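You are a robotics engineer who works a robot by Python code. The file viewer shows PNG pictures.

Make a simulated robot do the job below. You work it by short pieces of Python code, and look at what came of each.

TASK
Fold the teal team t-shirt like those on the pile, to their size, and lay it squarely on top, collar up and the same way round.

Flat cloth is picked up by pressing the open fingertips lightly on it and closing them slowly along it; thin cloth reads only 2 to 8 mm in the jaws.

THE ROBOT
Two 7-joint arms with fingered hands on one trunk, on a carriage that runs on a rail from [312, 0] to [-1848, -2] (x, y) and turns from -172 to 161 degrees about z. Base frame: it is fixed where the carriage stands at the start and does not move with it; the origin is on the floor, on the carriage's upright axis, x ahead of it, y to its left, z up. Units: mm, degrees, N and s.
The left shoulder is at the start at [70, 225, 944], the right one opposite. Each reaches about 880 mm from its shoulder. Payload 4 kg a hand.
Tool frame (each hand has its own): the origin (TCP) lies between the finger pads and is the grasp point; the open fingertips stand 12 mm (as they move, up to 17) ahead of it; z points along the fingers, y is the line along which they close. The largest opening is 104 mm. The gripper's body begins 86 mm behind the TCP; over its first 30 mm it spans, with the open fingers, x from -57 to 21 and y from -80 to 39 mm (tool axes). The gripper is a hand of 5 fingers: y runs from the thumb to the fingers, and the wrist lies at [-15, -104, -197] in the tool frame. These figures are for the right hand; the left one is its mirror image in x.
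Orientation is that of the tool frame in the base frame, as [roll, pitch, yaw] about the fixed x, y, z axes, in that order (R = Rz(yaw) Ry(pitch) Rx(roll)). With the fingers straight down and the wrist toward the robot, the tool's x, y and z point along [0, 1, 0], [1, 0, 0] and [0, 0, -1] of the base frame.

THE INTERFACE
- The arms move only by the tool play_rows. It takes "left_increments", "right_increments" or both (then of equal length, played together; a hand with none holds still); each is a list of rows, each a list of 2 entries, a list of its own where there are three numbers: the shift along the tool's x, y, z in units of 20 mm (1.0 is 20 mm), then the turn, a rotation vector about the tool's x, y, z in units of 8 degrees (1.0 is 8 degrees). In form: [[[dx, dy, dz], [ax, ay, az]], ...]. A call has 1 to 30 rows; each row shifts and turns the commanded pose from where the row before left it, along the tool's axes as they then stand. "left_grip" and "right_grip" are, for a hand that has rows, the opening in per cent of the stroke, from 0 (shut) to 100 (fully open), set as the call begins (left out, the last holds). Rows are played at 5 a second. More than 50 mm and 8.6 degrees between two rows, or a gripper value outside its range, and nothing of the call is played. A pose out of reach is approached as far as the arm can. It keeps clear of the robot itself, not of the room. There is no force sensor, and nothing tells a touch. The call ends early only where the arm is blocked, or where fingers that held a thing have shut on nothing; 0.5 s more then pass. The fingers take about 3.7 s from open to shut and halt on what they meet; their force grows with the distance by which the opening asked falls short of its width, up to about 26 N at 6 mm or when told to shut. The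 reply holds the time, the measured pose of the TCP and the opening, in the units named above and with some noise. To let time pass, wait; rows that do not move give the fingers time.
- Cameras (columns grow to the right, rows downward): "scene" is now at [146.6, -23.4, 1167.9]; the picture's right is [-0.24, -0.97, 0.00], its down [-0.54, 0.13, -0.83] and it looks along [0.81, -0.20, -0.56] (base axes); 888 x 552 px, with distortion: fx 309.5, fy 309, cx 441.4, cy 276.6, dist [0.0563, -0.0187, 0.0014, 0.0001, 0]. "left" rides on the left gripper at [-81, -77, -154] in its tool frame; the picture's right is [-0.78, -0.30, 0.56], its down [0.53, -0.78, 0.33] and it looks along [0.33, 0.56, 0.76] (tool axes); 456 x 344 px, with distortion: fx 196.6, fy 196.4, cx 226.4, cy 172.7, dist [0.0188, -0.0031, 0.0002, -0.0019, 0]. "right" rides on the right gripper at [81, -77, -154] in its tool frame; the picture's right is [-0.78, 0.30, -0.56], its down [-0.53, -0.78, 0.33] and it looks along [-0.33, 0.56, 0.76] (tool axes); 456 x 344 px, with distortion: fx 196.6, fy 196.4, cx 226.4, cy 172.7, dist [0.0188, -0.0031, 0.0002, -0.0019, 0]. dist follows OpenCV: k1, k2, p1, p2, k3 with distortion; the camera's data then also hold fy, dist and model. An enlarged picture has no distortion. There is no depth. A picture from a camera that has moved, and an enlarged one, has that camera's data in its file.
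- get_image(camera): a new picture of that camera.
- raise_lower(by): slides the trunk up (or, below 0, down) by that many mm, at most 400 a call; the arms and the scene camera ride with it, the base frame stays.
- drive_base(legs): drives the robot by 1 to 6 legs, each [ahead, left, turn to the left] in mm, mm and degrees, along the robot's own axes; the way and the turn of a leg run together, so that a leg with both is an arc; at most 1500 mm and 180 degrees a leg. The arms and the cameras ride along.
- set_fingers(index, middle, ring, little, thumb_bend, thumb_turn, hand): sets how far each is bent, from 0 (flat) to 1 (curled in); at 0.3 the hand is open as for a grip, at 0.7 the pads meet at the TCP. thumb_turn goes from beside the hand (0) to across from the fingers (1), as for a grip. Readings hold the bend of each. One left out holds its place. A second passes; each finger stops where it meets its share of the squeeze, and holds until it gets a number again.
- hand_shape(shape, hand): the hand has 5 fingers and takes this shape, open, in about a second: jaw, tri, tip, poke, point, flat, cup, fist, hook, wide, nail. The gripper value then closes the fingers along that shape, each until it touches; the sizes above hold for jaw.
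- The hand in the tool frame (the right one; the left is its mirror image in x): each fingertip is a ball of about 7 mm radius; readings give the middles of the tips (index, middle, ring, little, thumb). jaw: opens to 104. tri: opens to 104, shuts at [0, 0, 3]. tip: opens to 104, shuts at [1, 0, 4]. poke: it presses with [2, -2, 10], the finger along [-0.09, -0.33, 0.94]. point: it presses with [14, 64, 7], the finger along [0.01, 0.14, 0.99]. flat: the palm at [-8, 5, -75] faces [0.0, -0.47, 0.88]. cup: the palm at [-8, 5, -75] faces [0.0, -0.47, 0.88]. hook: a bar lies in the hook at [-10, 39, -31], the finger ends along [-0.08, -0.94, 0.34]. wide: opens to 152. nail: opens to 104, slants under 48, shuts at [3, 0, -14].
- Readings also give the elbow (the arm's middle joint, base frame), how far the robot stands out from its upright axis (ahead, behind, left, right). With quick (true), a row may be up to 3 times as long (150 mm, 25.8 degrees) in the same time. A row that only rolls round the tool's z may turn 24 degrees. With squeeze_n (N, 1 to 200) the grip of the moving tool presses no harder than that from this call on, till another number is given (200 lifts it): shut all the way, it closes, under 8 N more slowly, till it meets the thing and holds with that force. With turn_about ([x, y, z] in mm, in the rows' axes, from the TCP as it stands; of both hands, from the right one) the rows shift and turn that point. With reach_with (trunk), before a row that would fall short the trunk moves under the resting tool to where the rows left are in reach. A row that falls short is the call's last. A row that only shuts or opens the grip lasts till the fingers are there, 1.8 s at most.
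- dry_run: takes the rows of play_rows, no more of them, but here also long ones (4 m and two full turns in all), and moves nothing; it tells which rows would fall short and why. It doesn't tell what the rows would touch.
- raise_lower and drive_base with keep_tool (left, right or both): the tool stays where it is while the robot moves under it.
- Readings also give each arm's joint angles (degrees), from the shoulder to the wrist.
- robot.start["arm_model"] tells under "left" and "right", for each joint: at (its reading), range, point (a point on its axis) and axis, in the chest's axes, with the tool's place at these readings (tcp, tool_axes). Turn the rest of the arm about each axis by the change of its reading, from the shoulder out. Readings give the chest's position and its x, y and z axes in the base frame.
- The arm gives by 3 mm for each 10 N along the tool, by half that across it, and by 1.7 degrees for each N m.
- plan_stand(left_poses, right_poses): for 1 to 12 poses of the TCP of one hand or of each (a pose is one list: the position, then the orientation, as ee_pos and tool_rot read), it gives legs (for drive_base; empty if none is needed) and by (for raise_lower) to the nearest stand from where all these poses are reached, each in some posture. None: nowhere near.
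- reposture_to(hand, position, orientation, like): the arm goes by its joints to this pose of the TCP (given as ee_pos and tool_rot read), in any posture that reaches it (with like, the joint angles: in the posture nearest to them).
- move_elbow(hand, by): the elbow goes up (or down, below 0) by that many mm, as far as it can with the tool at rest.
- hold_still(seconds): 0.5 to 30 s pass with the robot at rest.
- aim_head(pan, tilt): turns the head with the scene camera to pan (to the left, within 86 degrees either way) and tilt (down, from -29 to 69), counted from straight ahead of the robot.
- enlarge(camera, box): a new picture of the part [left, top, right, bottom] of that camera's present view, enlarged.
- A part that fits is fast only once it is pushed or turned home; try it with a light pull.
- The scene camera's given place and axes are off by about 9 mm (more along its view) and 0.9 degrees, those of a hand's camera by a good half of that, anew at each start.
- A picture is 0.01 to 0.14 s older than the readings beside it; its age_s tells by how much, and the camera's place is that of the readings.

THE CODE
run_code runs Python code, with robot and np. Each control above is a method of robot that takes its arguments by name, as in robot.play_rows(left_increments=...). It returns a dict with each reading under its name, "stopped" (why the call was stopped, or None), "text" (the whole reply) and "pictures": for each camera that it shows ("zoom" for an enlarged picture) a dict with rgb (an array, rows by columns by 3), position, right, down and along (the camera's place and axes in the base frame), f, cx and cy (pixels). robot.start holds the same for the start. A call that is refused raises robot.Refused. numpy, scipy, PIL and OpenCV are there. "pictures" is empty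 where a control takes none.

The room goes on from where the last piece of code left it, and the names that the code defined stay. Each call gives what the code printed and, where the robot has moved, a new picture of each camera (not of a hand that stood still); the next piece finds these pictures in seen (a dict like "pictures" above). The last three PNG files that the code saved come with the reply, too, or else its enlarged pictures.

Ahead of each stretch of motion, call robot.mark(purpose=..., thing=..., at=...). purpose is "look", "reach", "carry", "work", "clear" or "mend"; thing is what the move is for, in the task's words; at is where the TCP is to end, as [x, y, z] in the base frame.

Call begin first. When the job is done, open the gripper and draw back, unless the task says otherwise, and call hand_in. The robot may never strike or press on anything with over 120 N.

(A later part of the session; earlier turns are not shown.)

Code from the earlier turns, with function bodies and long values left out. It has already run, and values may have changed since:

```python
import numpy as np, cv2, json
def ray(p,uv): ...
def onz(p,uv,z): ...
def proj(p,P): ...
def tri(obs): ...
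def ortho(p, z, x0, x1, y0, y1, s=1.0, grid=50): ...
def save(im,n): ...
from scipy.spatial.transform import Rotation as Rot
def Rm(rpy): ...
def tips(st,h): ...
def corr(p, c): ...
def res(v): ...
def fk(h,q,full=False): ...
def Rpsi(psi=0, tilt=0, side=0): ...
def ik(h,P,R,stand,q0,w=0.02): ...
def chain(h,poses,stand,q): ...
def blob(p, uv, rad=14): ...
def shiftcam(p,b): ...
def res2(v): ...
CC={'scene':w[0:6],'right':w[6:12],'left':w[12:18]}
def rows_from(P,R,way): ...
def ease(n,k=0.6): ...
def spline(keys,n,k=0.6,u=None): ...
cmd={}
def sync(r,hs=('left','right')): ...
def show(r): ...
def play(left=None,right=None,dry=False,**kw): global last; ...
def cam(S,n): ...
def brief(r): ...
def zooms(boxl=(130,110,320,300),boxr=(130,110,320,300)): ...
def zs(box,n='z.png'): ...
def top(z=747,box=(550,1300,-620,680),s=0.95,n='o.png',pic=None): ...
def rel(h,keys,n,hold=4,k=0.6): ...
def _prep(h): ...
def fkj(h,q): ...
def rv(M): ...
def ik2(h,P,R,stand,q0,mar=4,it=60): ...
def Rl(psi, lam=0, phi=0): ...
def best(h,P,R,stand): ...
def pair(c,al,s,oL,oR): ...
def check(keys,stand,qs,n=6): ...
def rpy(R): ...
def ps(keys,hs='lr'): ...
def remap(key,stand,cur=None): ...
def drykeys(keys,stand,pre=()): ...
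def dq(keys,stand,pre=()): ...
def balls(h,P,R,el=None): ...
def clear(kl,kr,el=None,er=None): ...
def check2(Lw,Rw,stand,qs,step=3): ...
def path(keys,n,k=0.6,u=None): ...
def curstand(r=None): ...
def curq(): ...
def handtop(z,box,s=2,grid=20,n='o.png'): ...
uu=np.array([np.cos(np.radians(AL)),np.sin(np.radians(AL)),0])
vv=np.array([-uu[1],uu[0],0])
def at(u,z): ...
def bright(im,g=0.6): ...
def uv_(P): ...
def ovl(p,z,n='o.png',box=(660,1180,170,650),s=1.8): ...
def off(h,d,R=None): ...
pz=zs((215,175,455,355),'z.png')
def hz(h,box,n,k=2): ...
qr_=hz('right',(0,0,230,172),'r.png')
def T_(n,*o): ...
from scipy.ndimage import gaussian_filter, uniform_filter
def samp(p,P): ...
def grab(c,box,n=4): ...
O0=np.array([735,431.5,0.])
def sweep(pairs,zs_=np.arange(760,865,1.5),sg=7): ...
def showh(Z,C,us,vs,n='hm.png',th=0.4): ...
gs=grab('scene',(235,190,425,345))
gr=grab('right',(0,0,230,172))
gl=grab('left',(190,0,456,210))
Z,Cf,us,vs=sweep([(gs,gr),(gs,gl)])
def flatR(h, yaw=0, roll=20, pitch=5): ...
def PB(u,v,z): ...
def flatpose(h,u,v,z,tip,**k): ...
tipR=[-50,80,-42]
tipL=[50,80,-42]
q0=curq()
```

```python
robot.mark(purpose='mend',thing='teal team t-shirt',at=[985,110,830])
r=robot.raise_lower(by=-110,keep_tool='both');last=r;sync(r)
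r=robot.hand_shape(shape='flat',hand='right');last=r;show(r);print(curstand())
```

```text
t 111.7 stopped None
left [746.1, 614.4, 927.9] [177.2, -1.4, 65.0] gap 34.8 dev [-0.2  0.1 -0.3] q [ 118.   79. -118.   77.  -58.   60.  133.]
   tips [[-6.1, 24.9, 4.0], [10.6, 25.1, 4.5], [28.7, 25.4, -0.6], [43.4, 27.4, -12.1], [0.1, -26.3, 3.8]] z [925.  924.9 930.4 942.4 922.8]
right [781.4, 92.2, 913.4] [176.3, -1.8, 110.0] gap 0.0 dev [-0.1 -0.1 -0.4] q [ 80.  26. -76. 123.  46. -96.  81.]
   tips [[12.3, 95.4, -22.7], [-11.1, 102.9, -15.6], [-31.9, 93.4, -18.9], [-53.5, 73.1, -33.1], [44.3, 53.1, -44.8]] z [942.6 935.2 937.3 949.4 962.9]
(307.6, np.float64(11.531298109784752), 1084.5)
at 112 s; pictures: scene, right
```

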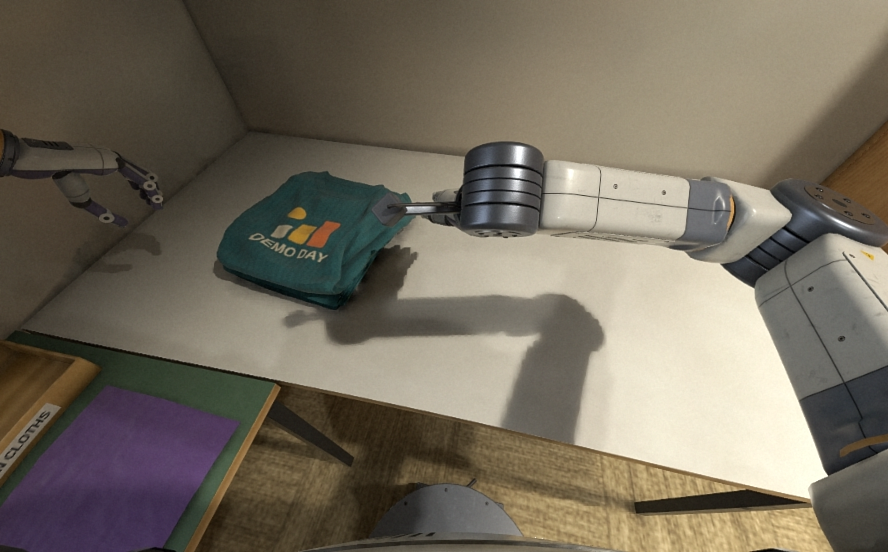

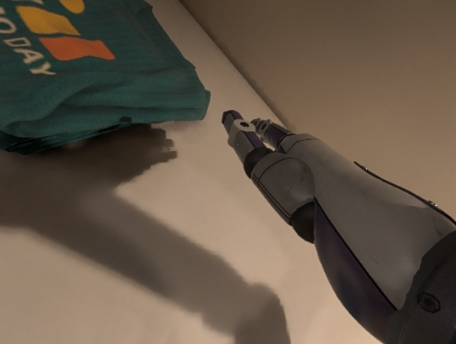

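```python
MID=np.array([-11.1,102.9,-15.6])
def tp(u,v,z,psi=83,tilt=8,tip=MID):
    R=Rpsi(psi,tilt);return (PB(u,v,z)-R@tip,R)
robot.mark(purpose='mend',thing='teal team t-shirt',at=tp(268,-100,800)[0].round().tolist())
R=spline([cmd['right'],tp(225,-260,860,55,6),tp(268,-225,795),tp(268,-192,784)],16,0.6,u=[0,7,13,16])
R2=spline([R[-1],tp(268,-172,787),tp(268,-150,797),tp(268,-125,800),tp(268,-100,801)],12,0.4)
q=curq()[1]
for P,Rr in (R+R2)[::3]:
    q,e,el=ik2('right',P,Rr,curstand(),q,2);print(uv_(P+Rr@MID),'cam',uv_(P+Rr@[81,-77,-154]),'e%.0f'%e,q.round(),el.round())
d=play(None,R+R2,dry=True)
```

```text
[[ 187. -293.  930.]] cam [[ -21. -310. 1059.]] e0 [ 79.  28. -77. 123.  46. -93.  78.] [ 749. -282. 1032.]
[[ 203. -282.  902.]] cam [[   2. -345. 1027.]] e0 [ 76.  35. -78. 120.  46. -77.  61.] [ 733. -325. 1019.]
[[ 223. -262.  863.]] cam [[  49. -385.  982.]] e0 [ 74.  40. -81. 110.  56. -55.  33.] [ 721. -351. 1011.]
[[ 261. -237.  816.]] cam [[ 133. -411.  931.]] e0 [ 73.  35. -84.  85.  87. -42. -15.] [ 729. -326. 1001.]
[[ 269. -219.  790.]] cam [[ 177. -417.  902.]] e0 [ 70.  27. -79.  68. 103. -48. -45.] [ 736. -283.  979.]
[[ 268. -192.  784.]] cam [[ 176. -390.  896.]] e0 [ 70.  23. -80.  63. 102. -47. -45.] [ 740. -258.  976.]
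[[ 268. -172.  787.]] cam [[ 176. -370.  899.]] e0 [ 70.  20. -80.  60. 102. -48. -45.] [ 743. -239.  978.]
[[ 268. -147.  798.]] cam [[ 176. -345.  910.]] e0 [ 72.  16. -80.  57. 102. -48. -44.] [ 746. -215.  984.]
[[ 268. -120.  800.]] cam [[ 176. -318.  912.]] e0 [ 73.  11. -80.  51. 102. -48. -45.] [ 747. -185.  987.]
[[ 268. -100.  801.]] cam [[ 176. -298.  913.]] e0 [ 73.   7. -79.  46. 103. -49. -46.] [ 745. -161.  989.]
every row is in reach
right fingertips at the last pose, as now bent (base frame): [[964.0, 292.0, 806.0], [988.0, 298.0, 800.0], [1008.0, 285.0, 801.0], [1027.0, 261.0, 812.0], [926.0, 252.0, 822.0]]
at 112 s; pictures: scene
```

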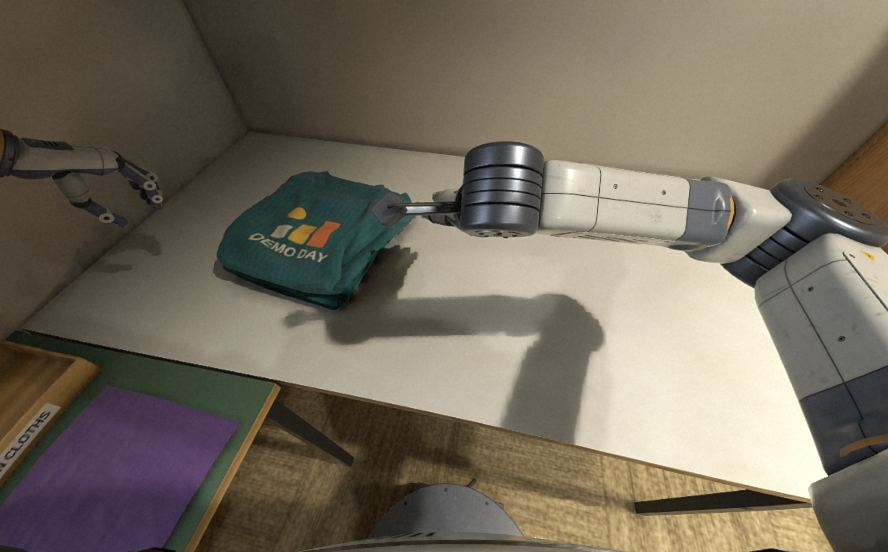

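```python
r=play(None,R);show(r)
def look(box=(205,150,475,330),hb=(60,0,330,200)):
    global pz,qr_
    pz=zs(box,'z.png');save(bright(pz['rgb']),'z.png');qr_=hz('right',hb,'r.png')
look()
```

```text
t 115.6 stopped None
left [746.1, 614.3, 927.9] [177.2, -1.4, 64.9] gap 34.8 dev [-0.2  0.  -0.3] q [ 118.   79. -118.   77.  -58.   60.  133.]
   tips [[-6.1, 24.9, 4.0], [10.6, 25.1, 4.5], [28.7, 25.4, -0.6], [43.4, 27.4, -12.1], [0.1, -26.3, 3.8]] z [925.  924.9 930.4 942.4 922.8]
right [953.3, 109.3, 753.2] [172.0, -0.2, 173.0] gap 0.0 dev [-0.7 -0.9 -1. ] q [ 68.  23. -77.  64. 100. -49. -45.]
   tips [[11.9, 92.2, -21.7], [-11.1, 102.9, -15.6], [-32.9, 98.8, -23.5], [-54.7, 74.1, -33.2], [39.7, 56.5, -46.6]] z [787.6 782.9 790.1 796.2 807.3]
at 116 s; pictures: scene, right, z.png, r.png
```

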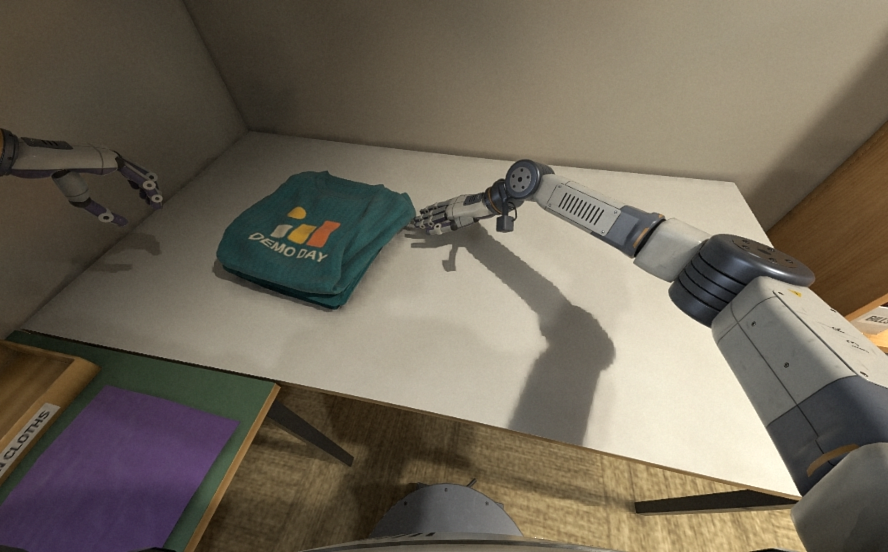

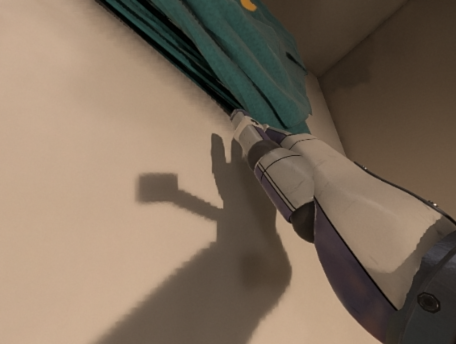

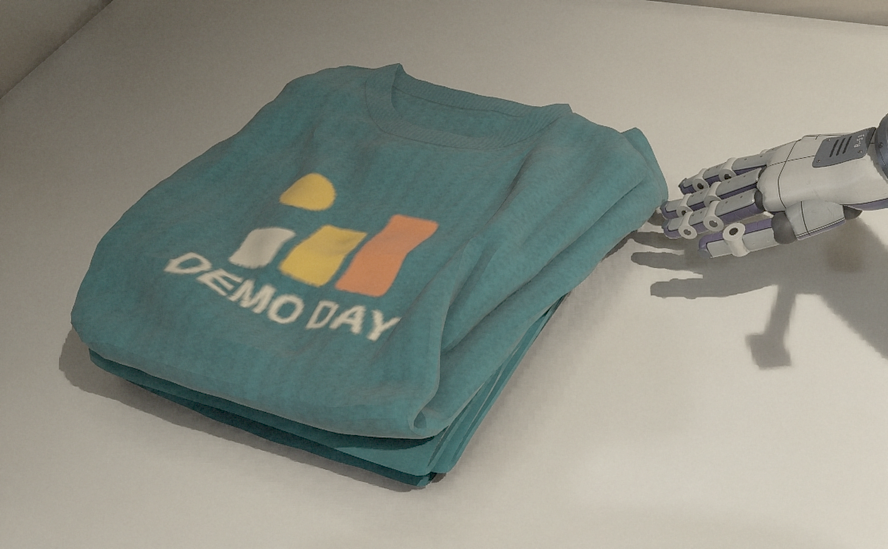

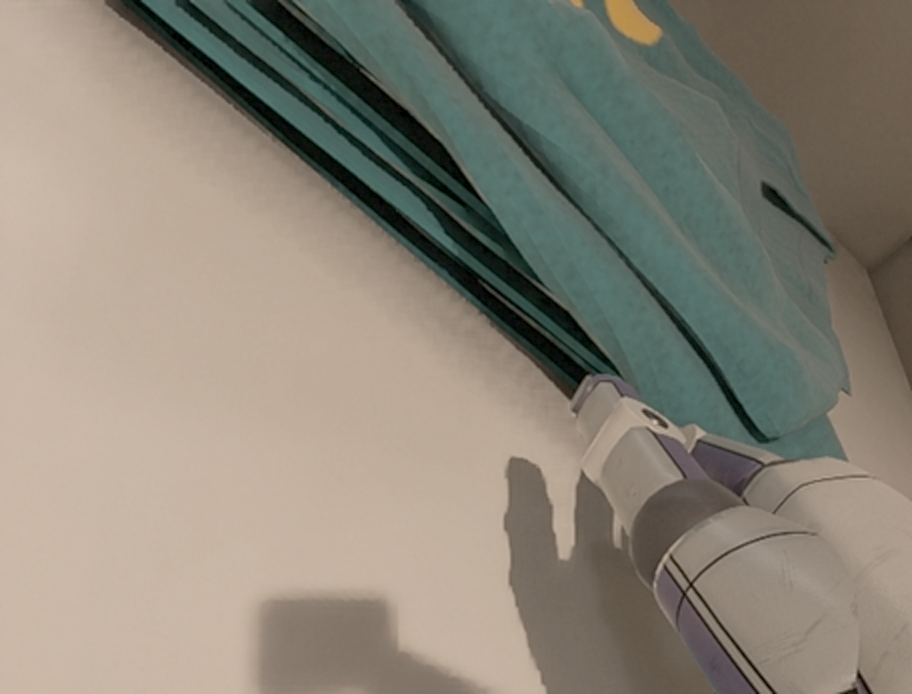

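```python
r=play(None,R2[:8]);show(r);print(uv_(tips(r,'right')));look()
```

```text
t 117.9 stopped None
left [746.2, 614.2, 927.9] [177.2, -1.4, 64.9] gap 34.8 dev [-0.1 -0.1 -0.3] q [ 118.   79. -118.   77.  -58.   60.  133.]
   tips [[-6.1, 24.9, 4.0], [10.6, 25.1, 4.5], [28.7, 25.4, -0.6], [43.4, 27.4, -12.1], [0.1, -26.3, 3.8]] z [925.  924.9 930.4 942.4 922.8]
right [960.7, 172.3, 768.7] [172.0, -0.2, 172.9] gap 0.0 dev [-1.2 -0.7 -1.3] q [ 71.  12. -76.  53.  99. -50. -44.]
   tips [[10.9, 93.4, -21.1], [-11.0, 106.2, -19.3], [-32.9, 98.8, -23.5], [-54.1, 73.4, -33.5], [39.7, 56.5, -46.6]] z [802.6 802.6 805.6 811.9 822.8]
[[ 245. -140.  803.]
 [ 267. -127.  803.]
 [ 289. -135.  806.]
 [ 310. -161.  812.]
 [ 216. -180.  823.]]
at 118 s; pictures: scene, right, z.png, r.png
```

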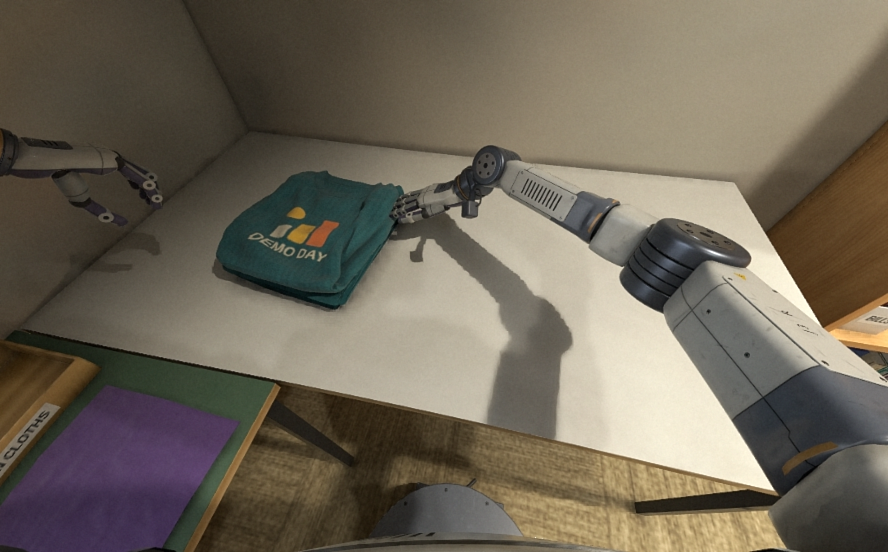

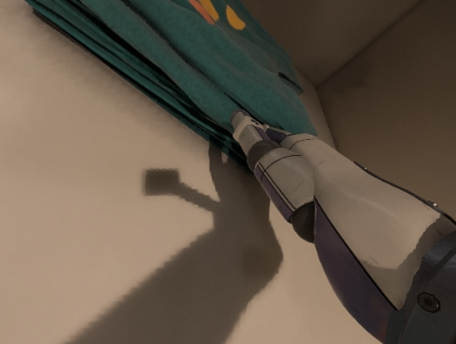

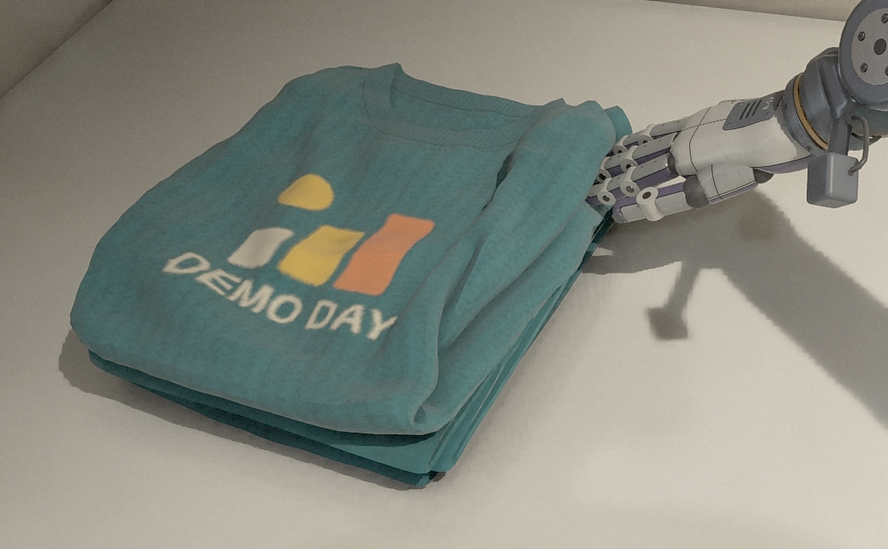

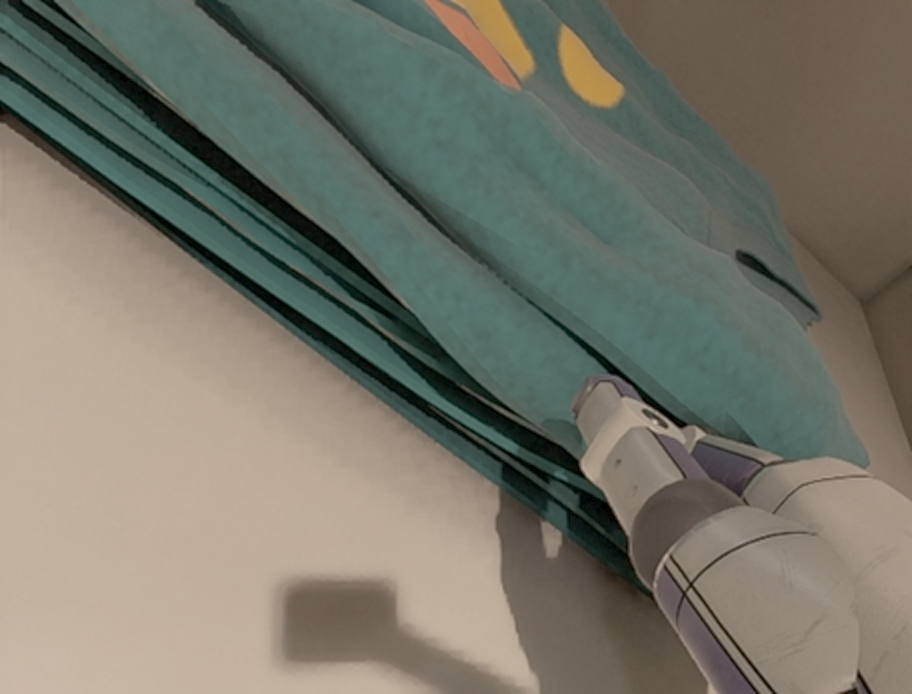

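```python
r=play(None,R2[8:]);print(uv_(tips(r,'right')),r['stopped']);pz=zs((205,150,475,330),'z0.png');save(bright(pz['rgb']),'z0.png')
robot.mark(purpose='mend',thing='teal team t-shirt',at=tp(250,-215,815)[0].round().tolist())
R3=spline([cmd['right'],tp(268,-135,803),tp(266,-175,808),tp(255,-215,815)],10,0.4)
r=play(None,R3);show(r);look()
```

```text
[[ 245. -109.  807.]
 [ 268.  -98.  803.]
 [ 290. -108.  807.]
 [ 311. -133.  812.]
 [ 217. -151.  824.]] None
t 123.4 stopped None
left [746.1, 614.4, 927.8] [177.2, -1.4, 65.0] gap 34.8 dev [-0.2  0.1 -0.4] q [ 118.   79. -118.   77.  -58.   60.  133.]
   tips [[-6.1, 24.9, 4.0], [10.6, 25.1, 4.5], [28.7, 25.4, -0.6], [43.4, 27.4, -12.1], [0.1, -26.3, 3.8]] z [924.9 924.8 930.3 942.3 922.7]
right [938.6, 87.7, 784.5] [172.0, -0.2, 172.9] gap 96.0 dev [ 0.3 -1.3 -0.7] q [ 70.  29. -77.  73.  99. -50. -39.]
   tips [[11.7, 96.5, -24.7], [-11.1, 103.5, -16.2], [-33.0, 97.2, -24.5], [-54.1, 71.6, -31.2], [39.7, 56.5, -46.6]] z [822.4 814.9 822.2 825.2 838.6]
at 123 s; pictures: scene, right, z0.png, z.png, r.png
```

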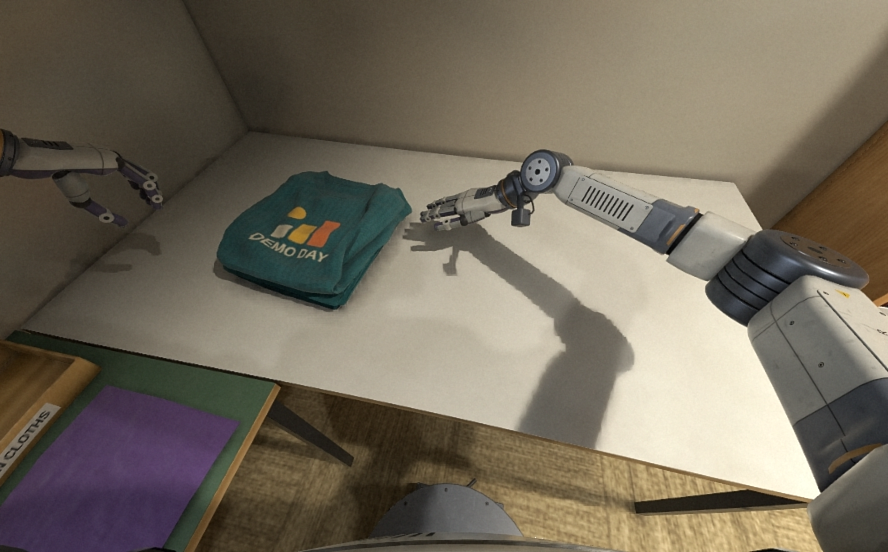

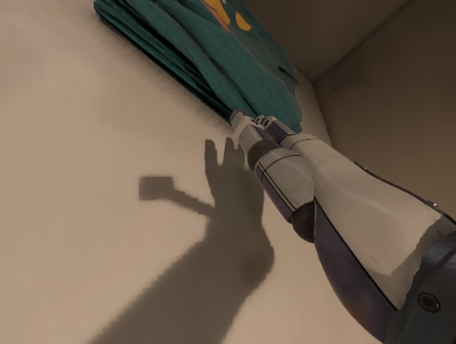

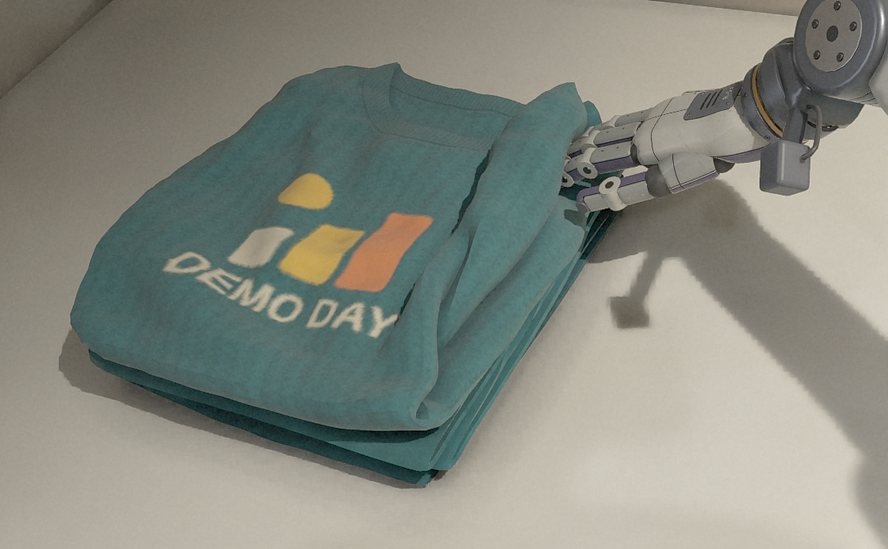

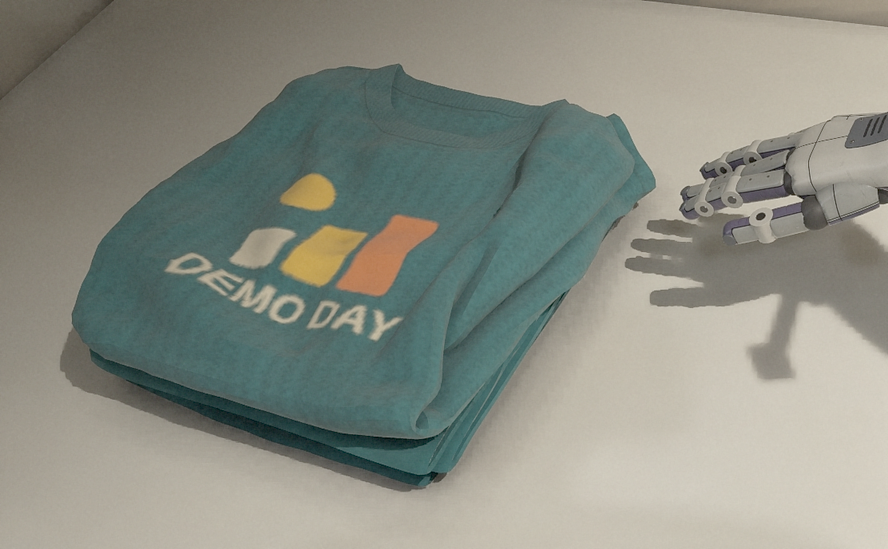

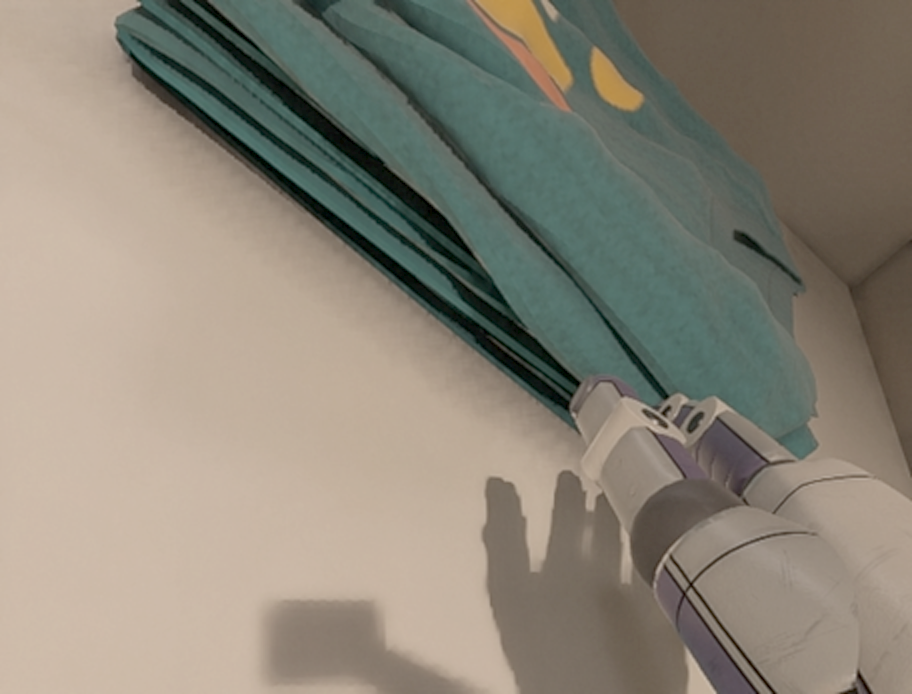

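```python
ql_=hz('left',(190,0,456,210),'l.png')
for z in (770,780,790): print(z,uv_(onz(pz,[(655,184),(640,200),(600,250)],z)).tolist())
for z in (805,815,825): print(z,uv_(onz(pz,[(634,163),(620,115),(606,117),(565,100)],z)).tolist())
T_('neckR',(pz,(565,100)),(qr_,(804,290)))
gs=grab('scene',(205,160,425,320));gr=grab('right',(130,0,330,150));gl=grab('left',(190,0,456,210))
Z,Cf,us,vs=sweep([(gs,gr),(gs,gl)]);showh(Z,Cf,us,vs)
```

```text
770 [[306.0, -163.0, 770.0], [284.0, -159.0, 770.0], [222.0, -152.0, 770.0]]
780 [[296.0, -168.0, 780.0], [274.0, -164.0, 780.0], [213.0, -157.0, 780.0]]
790 [[285.0, -173.0, 790.0], [264.0, -169.0, 790.0], [204.0, -163.0, 790.0]]
805 [[286.0, -156.0, 805.0], [338.0, -122.0, 805.0], [332.0, -112.0, 805.0], [342.0, -71.0, 805.0]]
815 [[275.0, -162.0, 815.0], [326.0, -129.0, 815.0], [320.0, -119.0, 815.0], [330.0, -79.0, 815.0]]
825 [[264.0, -168.0, 825.0], [314.0, -135.0, 825.0], [308.0, -126.0, 825.0], [318.0, -86.0, 825.0]]
neckR [995.8 287.9 855.4] [ 277. -110.  855.] [2.5, 2.5]
at 123 s; pictures: l.png, hm.png
```

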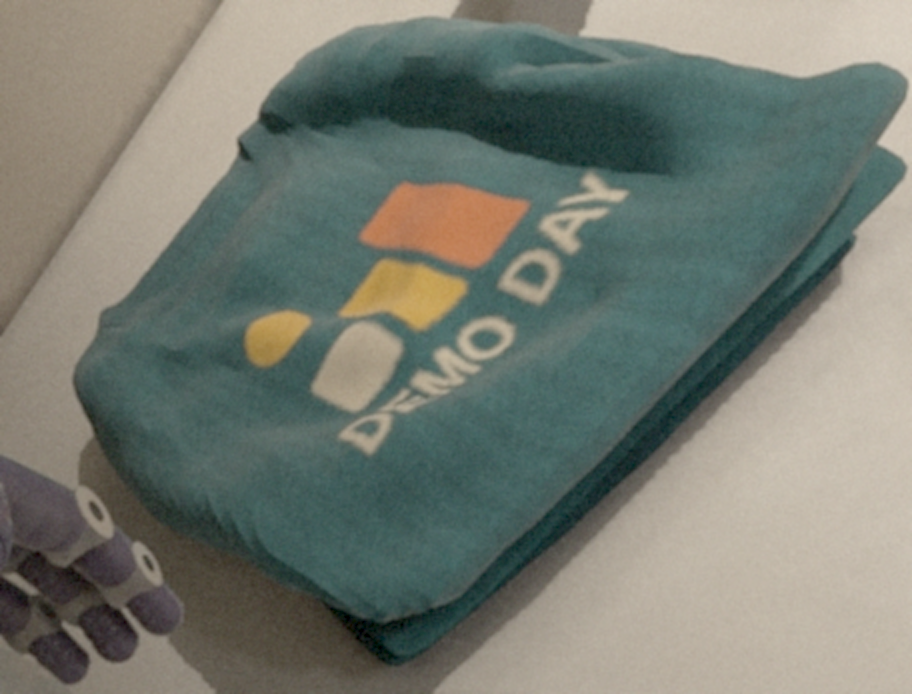

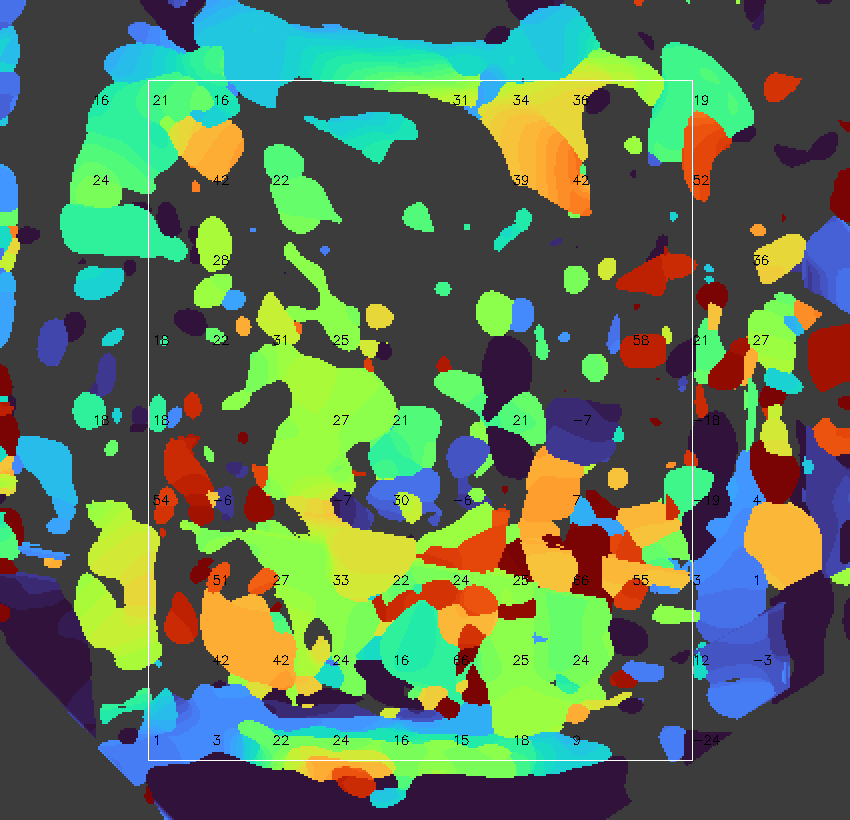

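```python
st_=curstand();ql,qr=curq()
qlu=ql+[0,0,0,0,180,0,-180];qlu[5]*=-1
HOV=(PB(295,-110,905),Rl(-80,14,-7))
qH,e,el=ik2('left',*HOV,st_,np.array([85,35,-75,60,95,-70,-60.]));print(qH.round(),e,el.round())
C=Rot.from_euler('z',st_[1],degrees=True).as_matrix();o=np.array([st_[0],0,st_[2]])
for t in np.linspace(0,1,9):
    P,T,ax,pt=fkj('left',ql+(qH-ql)*t);print((C@P+o).round(),'cam',(C@(P+T@[-90,-80,-160])+o).round(),'el',(C@pt[3]+o).round())
def kp(l,ol,r_,or_): return ((np.array(l,float),Rl(*ol)),(np.array(r_,float),Rl(*or_)))
hemP=PB(295,-125,800)
K=[kp(PB(300,-110,815),(-80,14,-7),PB(260,-300,900),(65,12,-25)),kp(PB(285,30,950),(-80,14,-7),PB(290,-200,860),(65,12,-25)),kp(PB(285,30,950),(-80,14,-7),hemP,(65,12,-25)),kp((1000,400,1100),(-70,20,-7),(1000,170,1080),(55,15,0))]
qs=check2(*path(K,12,0,u=[0,1,2,3]),st_,(qH,qr),2)
print('high');B=(308,0,1250)
K=[kp((1060,260,1266),(-80,20,-18),(1020,30,1246),(45,15,-10)),kp((1060,200,1290),(-35,25,0),(1040,-220,1290),(20,25,0)),kp((1130,175,1280),(0,38,0),(1130,-462,1280),(-5,48,-15)),kp((900,175,1030),(0,15,0),(900,-462,1030),(0,15,0)),kp((650,175,764),(0,0,0),(650,-462,764),(0,0,0))]
qs=check2(*path(K,20,0),B,qs,2)
```

```text
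[ 86.  14. -68.  25. 109. -79. -89.] 0.05153960852532946 [ 646.  364. 1070.]
[746. 614. 928.] cam [ 627.  566. 1081.] el [ 342.  573. 1115.]
[ 867.  594. 1023.] cam [ 683.  559. 1094.] el [ 388.  567. 1130.]
[ 957.  595. 1121.] cam [ 764.  544. 1107.] el [ 435.  554. 1138.]
[1013.  618. 1182.] cam [ 845.  528. 1121.] el [ 481.  535. 1140.]
[1045.  641. 1178.] cam [ 904.  511. 1120.] el [ 524.  511. 1135.]
[1063.  628. 1111.] cam [ 930.  479. 1095.] el [ 563.  481. 1124.]
[1066.  556. 1016.] cam [ 921.  427. 1067.] el [ 597.  446. 1109.]
[1050.  432.  938.] cam [ 895.  378. 1052.] el [ 625.  407. 1090.]
[1014.  286.  905.] cam [ 876.  353. 1034.] el [ 646.  364. 1070.]
0 [1020.  337.  865.] [969. 128. 892.] e 12 0 clear 100 [ 84.  16. -68.  20. 110. -77. -97.] [ 89.  21. -87.  77.  75. -55.   2.]
1 [1021.  382.  908.] [981. 152. 882.] e 22 0 clear 118 [ 88.  20. -70.  20. 112. -80. -98.] [ 88.  16. -87.  70.  75. -54.   0.]
2 [1021.  414.  938.] [991. 176. 872.] e 31 0 clear 129 [ 91.  22. -73.  20. 115. -81. -99.] [ 87.  11. -87.  63.  76. -53.  -2.]
3 [1022.  426.  950.] [998. 197. 860.] e 35 0 clear 121 [ 92.  23. -76.  20. 117. -81. -99.] [ 86.   6. -87.  56.  76. -52.  -5.]
4 [1022.  426.  950.] [1003.  220.  844.] e 35 0 clear 102 [ 93.  23. -79.  20. 120. -80. -99.] [ 84.   1. -87.  48.  77. -50.  -8.]
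5 [1022.  426.  950.] [1008.  245.  824.] e 35 0 clear 86 [  93.   23.  -82.   20.  123.  -80. -100.] [ 83.  -6. -87.  37.  78. -48. -13.]
6 [1022.  426.  950.] [1011.  263.  807.] e 35 0 clear 78 [  93.   23.  -84.   20.  126.  -80. -100.] [ 81. -13. -85.  24.  81. -46. -21.]
7 [1022.  426.  950.] [1012.  271.  800.] e 35 3 clear 76 [  94.   23.  -87.   20.  128.  -79. -100.] [ 80. -16. -84.  20.  81. -45. -23.]
8 [1020.  424.  963.] [1012.  264.  823.] e 29 0 clear 77 [ 95.  24. -89.  20. 131. -79. -99.] [ 82. -10. -87.  31.  78. -45. -12.]
9 [1015.  418.  997.] [1009.  244.  884.] e 21 0 clear 80 [ 98.  24. -90.  20. 132. -80. -95.] [ 88.  -1. -88.  47.  75. -49.   0.]
10 [1008.  410. 1045.] [1006.  212.  973.] e 14 0 clear 97 [102.  23. -91.  20. 133. -81. -91.] [ 95.   6. -86.  58.  75. -55.   6.]
11 [1000.  400. 1100.] [1000.  170. 1080.] e 10 0 clear 131 [107.  23. -91.  20. 134. -83. -87.] [104.  12. -82.  63.  80. -62.   7.]
high
0 [1060.  242. 1275.] [1021.  -31. 1262.] e 0 0 clear 184 [109.  31. -93.  38. 132. -70. -69.] [104.  21. -81.  71.  78. -61.  11.]
2 [1060.  212. 1288.] [1031. -151. 1285.] e 0 0 clear 271 [ 116.   37. -104.   62.  120.  -46.  -34.] [105.  36. -81.  79.  73. -58.  18.]
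4 [1067.  193. 1290.] [1053. -275. 1290.] e 0 0 clear 308 [ 126.   35. -121.   74.  100.  -30.    9.] [102.  48. -80.  81.  65. -51.  22.]
6 [1112.  179. 1285.] [1109. -417. 1285.] e 0 0 clear 377 [ 127.   26. -132.   71.   70.  -23.   58.] [ 97.  52. -80.  67.  58. -34.  20.]
8 [1125.  175. 1273.] [1125. -462. 1273.] e 0 0 clear 379 [ 124.   24. -130.   71.   54.  -33.   81.] [ 93.  51. -78.  62.  45. -29.  32.]
10 [1055.  175. 1195.] [1055. -462. 1195.] e 0 0 clear 388 [ 125.   30. -131.   89.   50.  -40.   88.] [ 90.  63. -80.  78.  54. -36.  31.]
12 [ 948.  175. 1081.] [ 948. -462. 1081.] e 0 0 clear 399 [ 121.   38. -134.  111.   39.  -50.  101.] [ 82.  77. -84.  96.  57. -36.  35.]
14 [859. 175. 986.] [ 859. -462.  986.] e 0 0 clear 405 [ 113.   41. -137.  123.   28.  -58.  111.] [ 74.  87. -90. 106.  55. -31.  40.]
16 [775. 175. 897.] [ 775. -462.  897.] e 0 0 clear 405 [ 100.   41. -140.  129.   15.  -66.  120.] [ 66.  92. -98. 111.  35. -23.  57.]
18 [692. 175. 808.] [ 692. -462.  808.] e 0 0 clear 405 [  84.   38. -144.  129.    4.  -73.  128.] [  60.   91. -110.  111.   -1.  -20.   90.]
19 [650. 175. 764.] [ 650. -462.  764.] e 0 0 clear 405 [  76.   36. -145.  126.   -1.  -75.  132.] [  56.   89. -116.  109.  -21.  -21.  110.]
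at 123 s; pictures: none, as the robot has not moved
```

```python
robot.mark(purpose='mend',thing='teal team t-shirt',at=PB(292,-105,895).round().tolist())
OL=Rl(-70,22,20);OR=Rl(65,18,-25)
R=spline([cmd['right'],(PB(235,-300,860),OR)],6)
r=play(None,R);r=robot.hand_shape(shape='jaw',hand='right');last=r
HOV=(PB(292,-105,895),OL)
qH,e,el=ik2('left',*HOV,curstand(),np.array([85,25,-70,45,100,-70,-70.]));print(qH.round(),e)
r=robot.reposture_to(hand='left',position=HOV[0].tolist(),orientation=rpy(OL),like=qH.tolist());last=r;sync(r,('left',));show(r)
pz=zs((300,140,440,260),'z.png');save(bright(pz['rgb']),'z.png');ql_=hz('left',(100,100,400,340),'l.png');qr_=hz('right',(60,0,330,200),'r.png')
```

```text
[ 82.  27. -71.  55.  97. -61. -67.] 0.004060718962348845
t 130.4 stopped None
left [1011.3, 290.6, 895.5] [-180.0, -22.0, 19.9] gap 34.8 dev [0. 0. 0.] q [ 80.  26. -66.  55.  93. -63. -67.]
   tips [[-6.1, 24.9, 4.0], [10.6, 25.1, 4.5], [27.8, 26.6, 0.0], [43.4, 27.4, -12.1], [0.1, -26.3, 3.8]] z [889.5 895.3 905.9 923.  892. ]
right [931.5, 103.9, 859.4] [-180.0, 18.0, 155.1] gap 103.6 dev [ 0.4 -0.9 -0.6] q [ 85.  27. -88.  92.  60. -57.  13.]
   tips [[5.7, 58.7, 3.1], [-10.9, 59.3, 3.7], [-26.4, 58.9, 0.6], [-42.8, 57.7, -18.9], [0.2, -59.4, 1.8]] z [854.7 859.2 867.  890.6 857.6]
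at 130 s; pictures: scene, right, left, z.png, l.png, r.png
```

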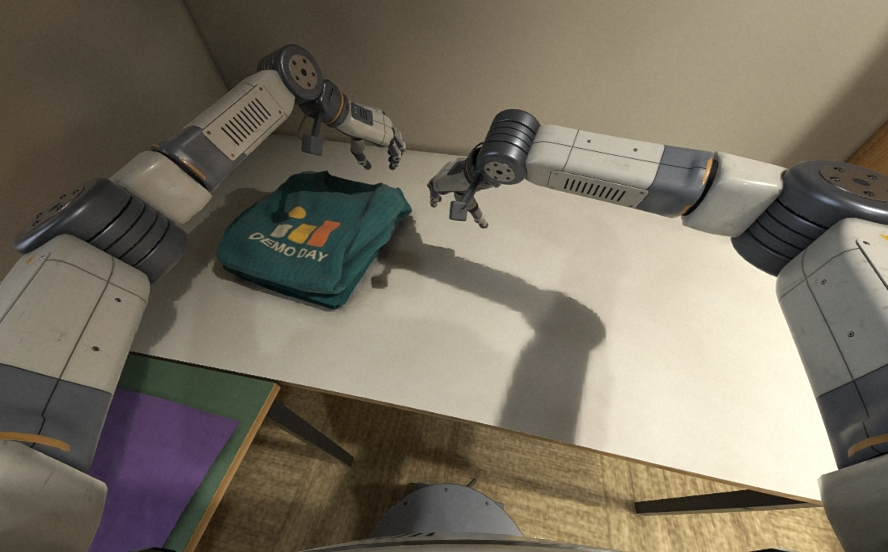

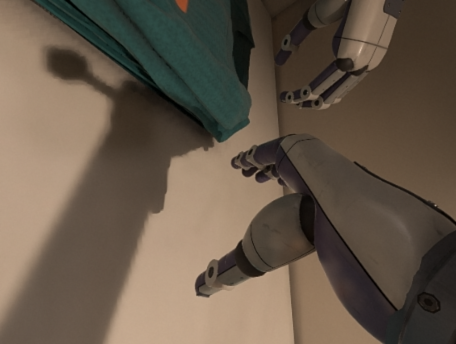

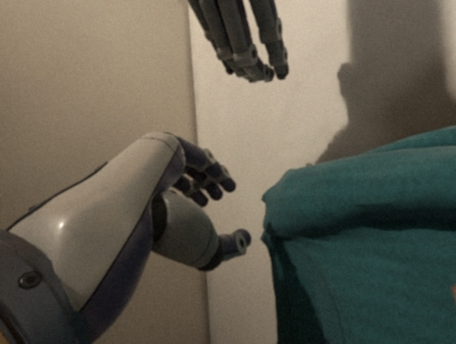

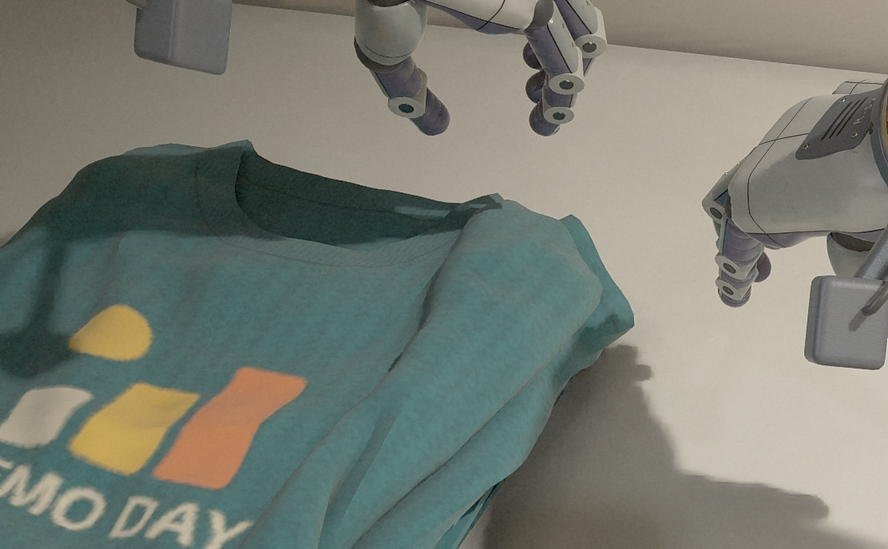

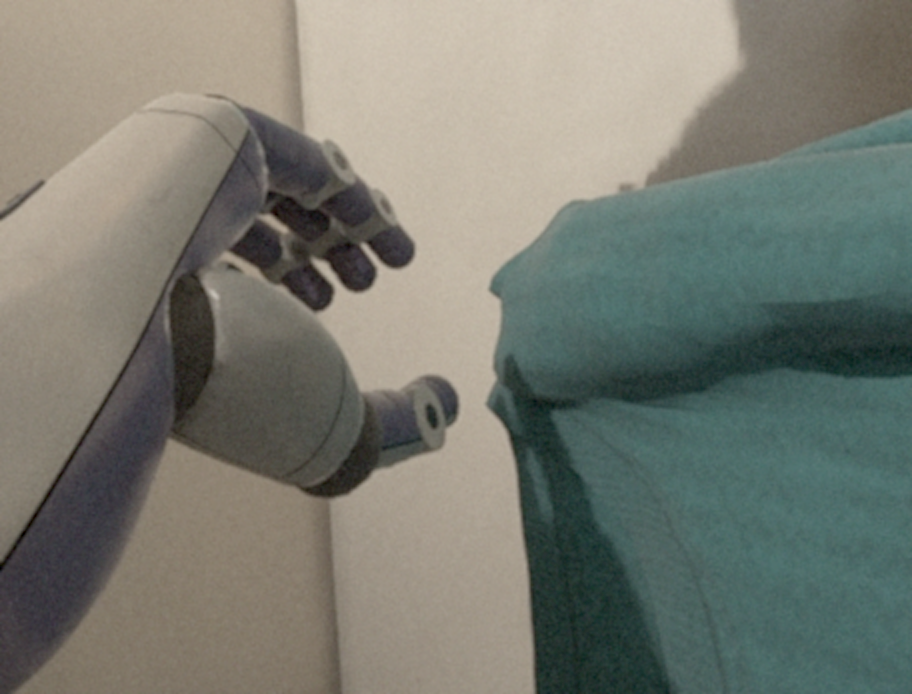

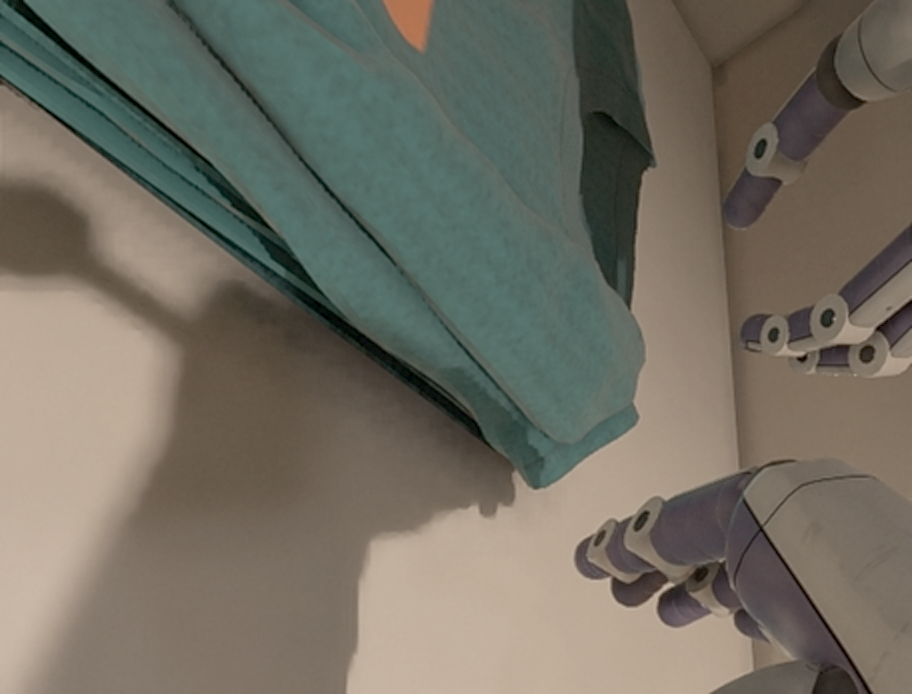

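```python
T_('hem tip',(pz,(573,215)),(qr_,(637,416)))
T_('hem outer',(pz,(634,322)),(qr_,(540,488)))
T_('neckR',(pz,(497,193)),(ql_,(488,403)))
T_('hump edge',(pz,(515,200)),(qr_,(644,345)),(ql_,(497,345)))
T_('chest corner',(pz,(601,292)),(qr_,(568,443)))
T_('chest edge',(pz,(562,220)),(qr_,(633,398)),(ql_,(490,288)))
gs=grab('scene',(330,165,430,250));gr=grab('right',(120,0,280,150));gl=grab('left',(250,120,456,290))
Z,Cf,us,vs=sweep([(gs,gl),(gs,gr),(gl,gr)],sg=5)
for u in (320,305,290,270,240,200):
    print(u,[(v_,int(Z[380-u,210-v_]),round(float(Cf[380-u,210-v_]),1)) for v_ in range(-60,-161,-15)])
```

```text
hem tip [1042.8  266.9  817.1] [ 326. -125.  817.] [1.1, 1.1]
hem outer [1017.6  230.6  773.8] [ 305. -164.  774.] [2.5, 2.5]
neckR [1073.5  322.7  799.5] [349. -66. 800.] [0.7, 0.7]
hump edge [1036.2  298.2  826.3] [315. -95. 826.] [2.4, 1.5, 1.3]
chest corner [1009.4  244.   798.2] [ 295. -152.  798.] [2.4, 2.4]
chest edge [1040.1  273.8  817.1] [ 322. -119.  817.] [3.0, 1.5, 2.1]
320 [(-60, 770, 0.6), (-75, 823, 0.3), (-90, 830, 0.5), (-105, 835, 0.8), (-120, 806, 0.7), (-135, 790, 0.7), (-150, 778, 0.8)]
305 [(-60, 776, 0.5), (-75, 823, 0.4), (-90, 821, 0.5), (-105, 836, 0.5), (-120, 764, 0.3), (-135, 845, 0.6), (-150, 769, 0.7)]
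290 [(-60, 835, 0.5), (-75, 808, 0.5), (-90, 812, 0.6), (-105, 830, 0.5), (-120, 788, 0.5), (-135, 854, 0.5), (-150, 773, 0.4)]
270 [(-60, 845, 0.6), (-75, 817, 0.5), (-90, 815, 0.5), (-105, 809, 0.6), (-120, 832, 0.4), (-135, 835, 0.5), (-150, 808, 0.5)]
240 [(-60, 805, 0.5), (-75, 808, 0.5), (-90, 821, 0.2), (-105, 812, 0.4), (-120, 833, 0.3), (-135, 839, 0.4), (-150, 794, 0.5)]
200 [(-60, 833, 0.5), (-75, 863, 0.5), (-90, 817, 0.5), (-105, 805, 0.4), (-120, 790, 0.3), (-135, 839, 0.4), (-150, 785, 0.7)]
at 130 s; pictures: 243_zoom.png, 244_zoom.png, 245_zoom.png
```

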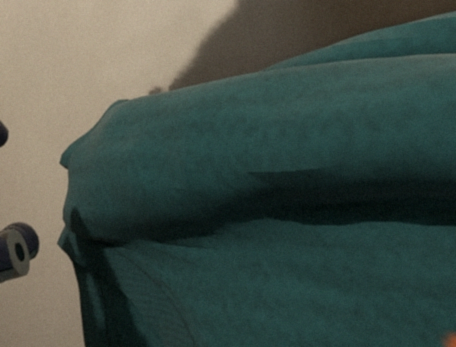

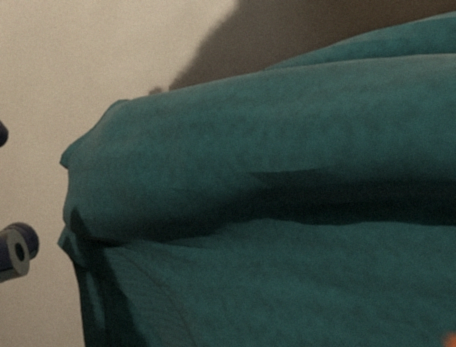

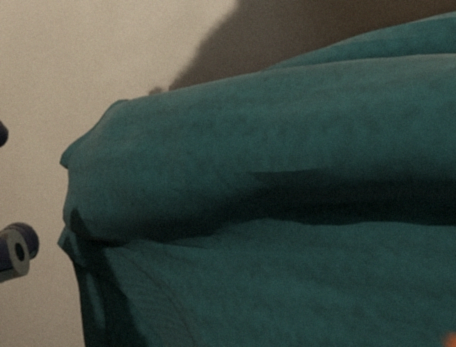

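```python
robot.mark(purpose='mend',thing='teal team t-shirt',at=PB(296,-103,824).round().tolist())
L=spline([cmd['left'],(PB(296,-103,824),OL)],7,0.8)
r=play(L);pz=zs((330,150,440,250),'z0.png');save(bright(pz['rgb']),'z0.png')
r=play([cmd['left']]*8,left_grip=0);show(r)
pz=zs((330,150,440,250),'z.png');save(bright(pz['rgb']),'z.png');qr_=hz('right',(130,20,330,170),'r.png')
```

```text
t 136.2 stopped None
left [1016.0, 293.5, 823.7] [-179.9, -21.9, 20.0] gap 0.0 dev [ 0.   0.8 -0.3] q [ 73.  24. -66.  51.  92. -59. -72.]
   tips [[-7.0, 3.2, 4.4], [10.6, -0.1, 2.8], [27.3, 0.0, 0.0], [43.3, 1.6, -12.1], [2.3, -4.6, 2.2]] z [817.  825.1 833.9 851.1 822.5]
right [931.5, 103.9, 859.4] [-180.0, 18.0, 155.1] gap 103.6 dev [ 0.4 -0.9 -0.6] q [ 85.  27. -88.  92.  60. -57.  13.]
   tips [[5.7, 58.7, 3.1], [-10.9, 59.3, 3.7], [-26.4, 58.9, 0.6], [-42.8, 57.7, -18.9], [0.2, -59.4, 1.8]] z [854.7 859.2 867.  890.6 857.6]
at 136 s; pictures: scene, left, z0.png, z.png, r.png
```

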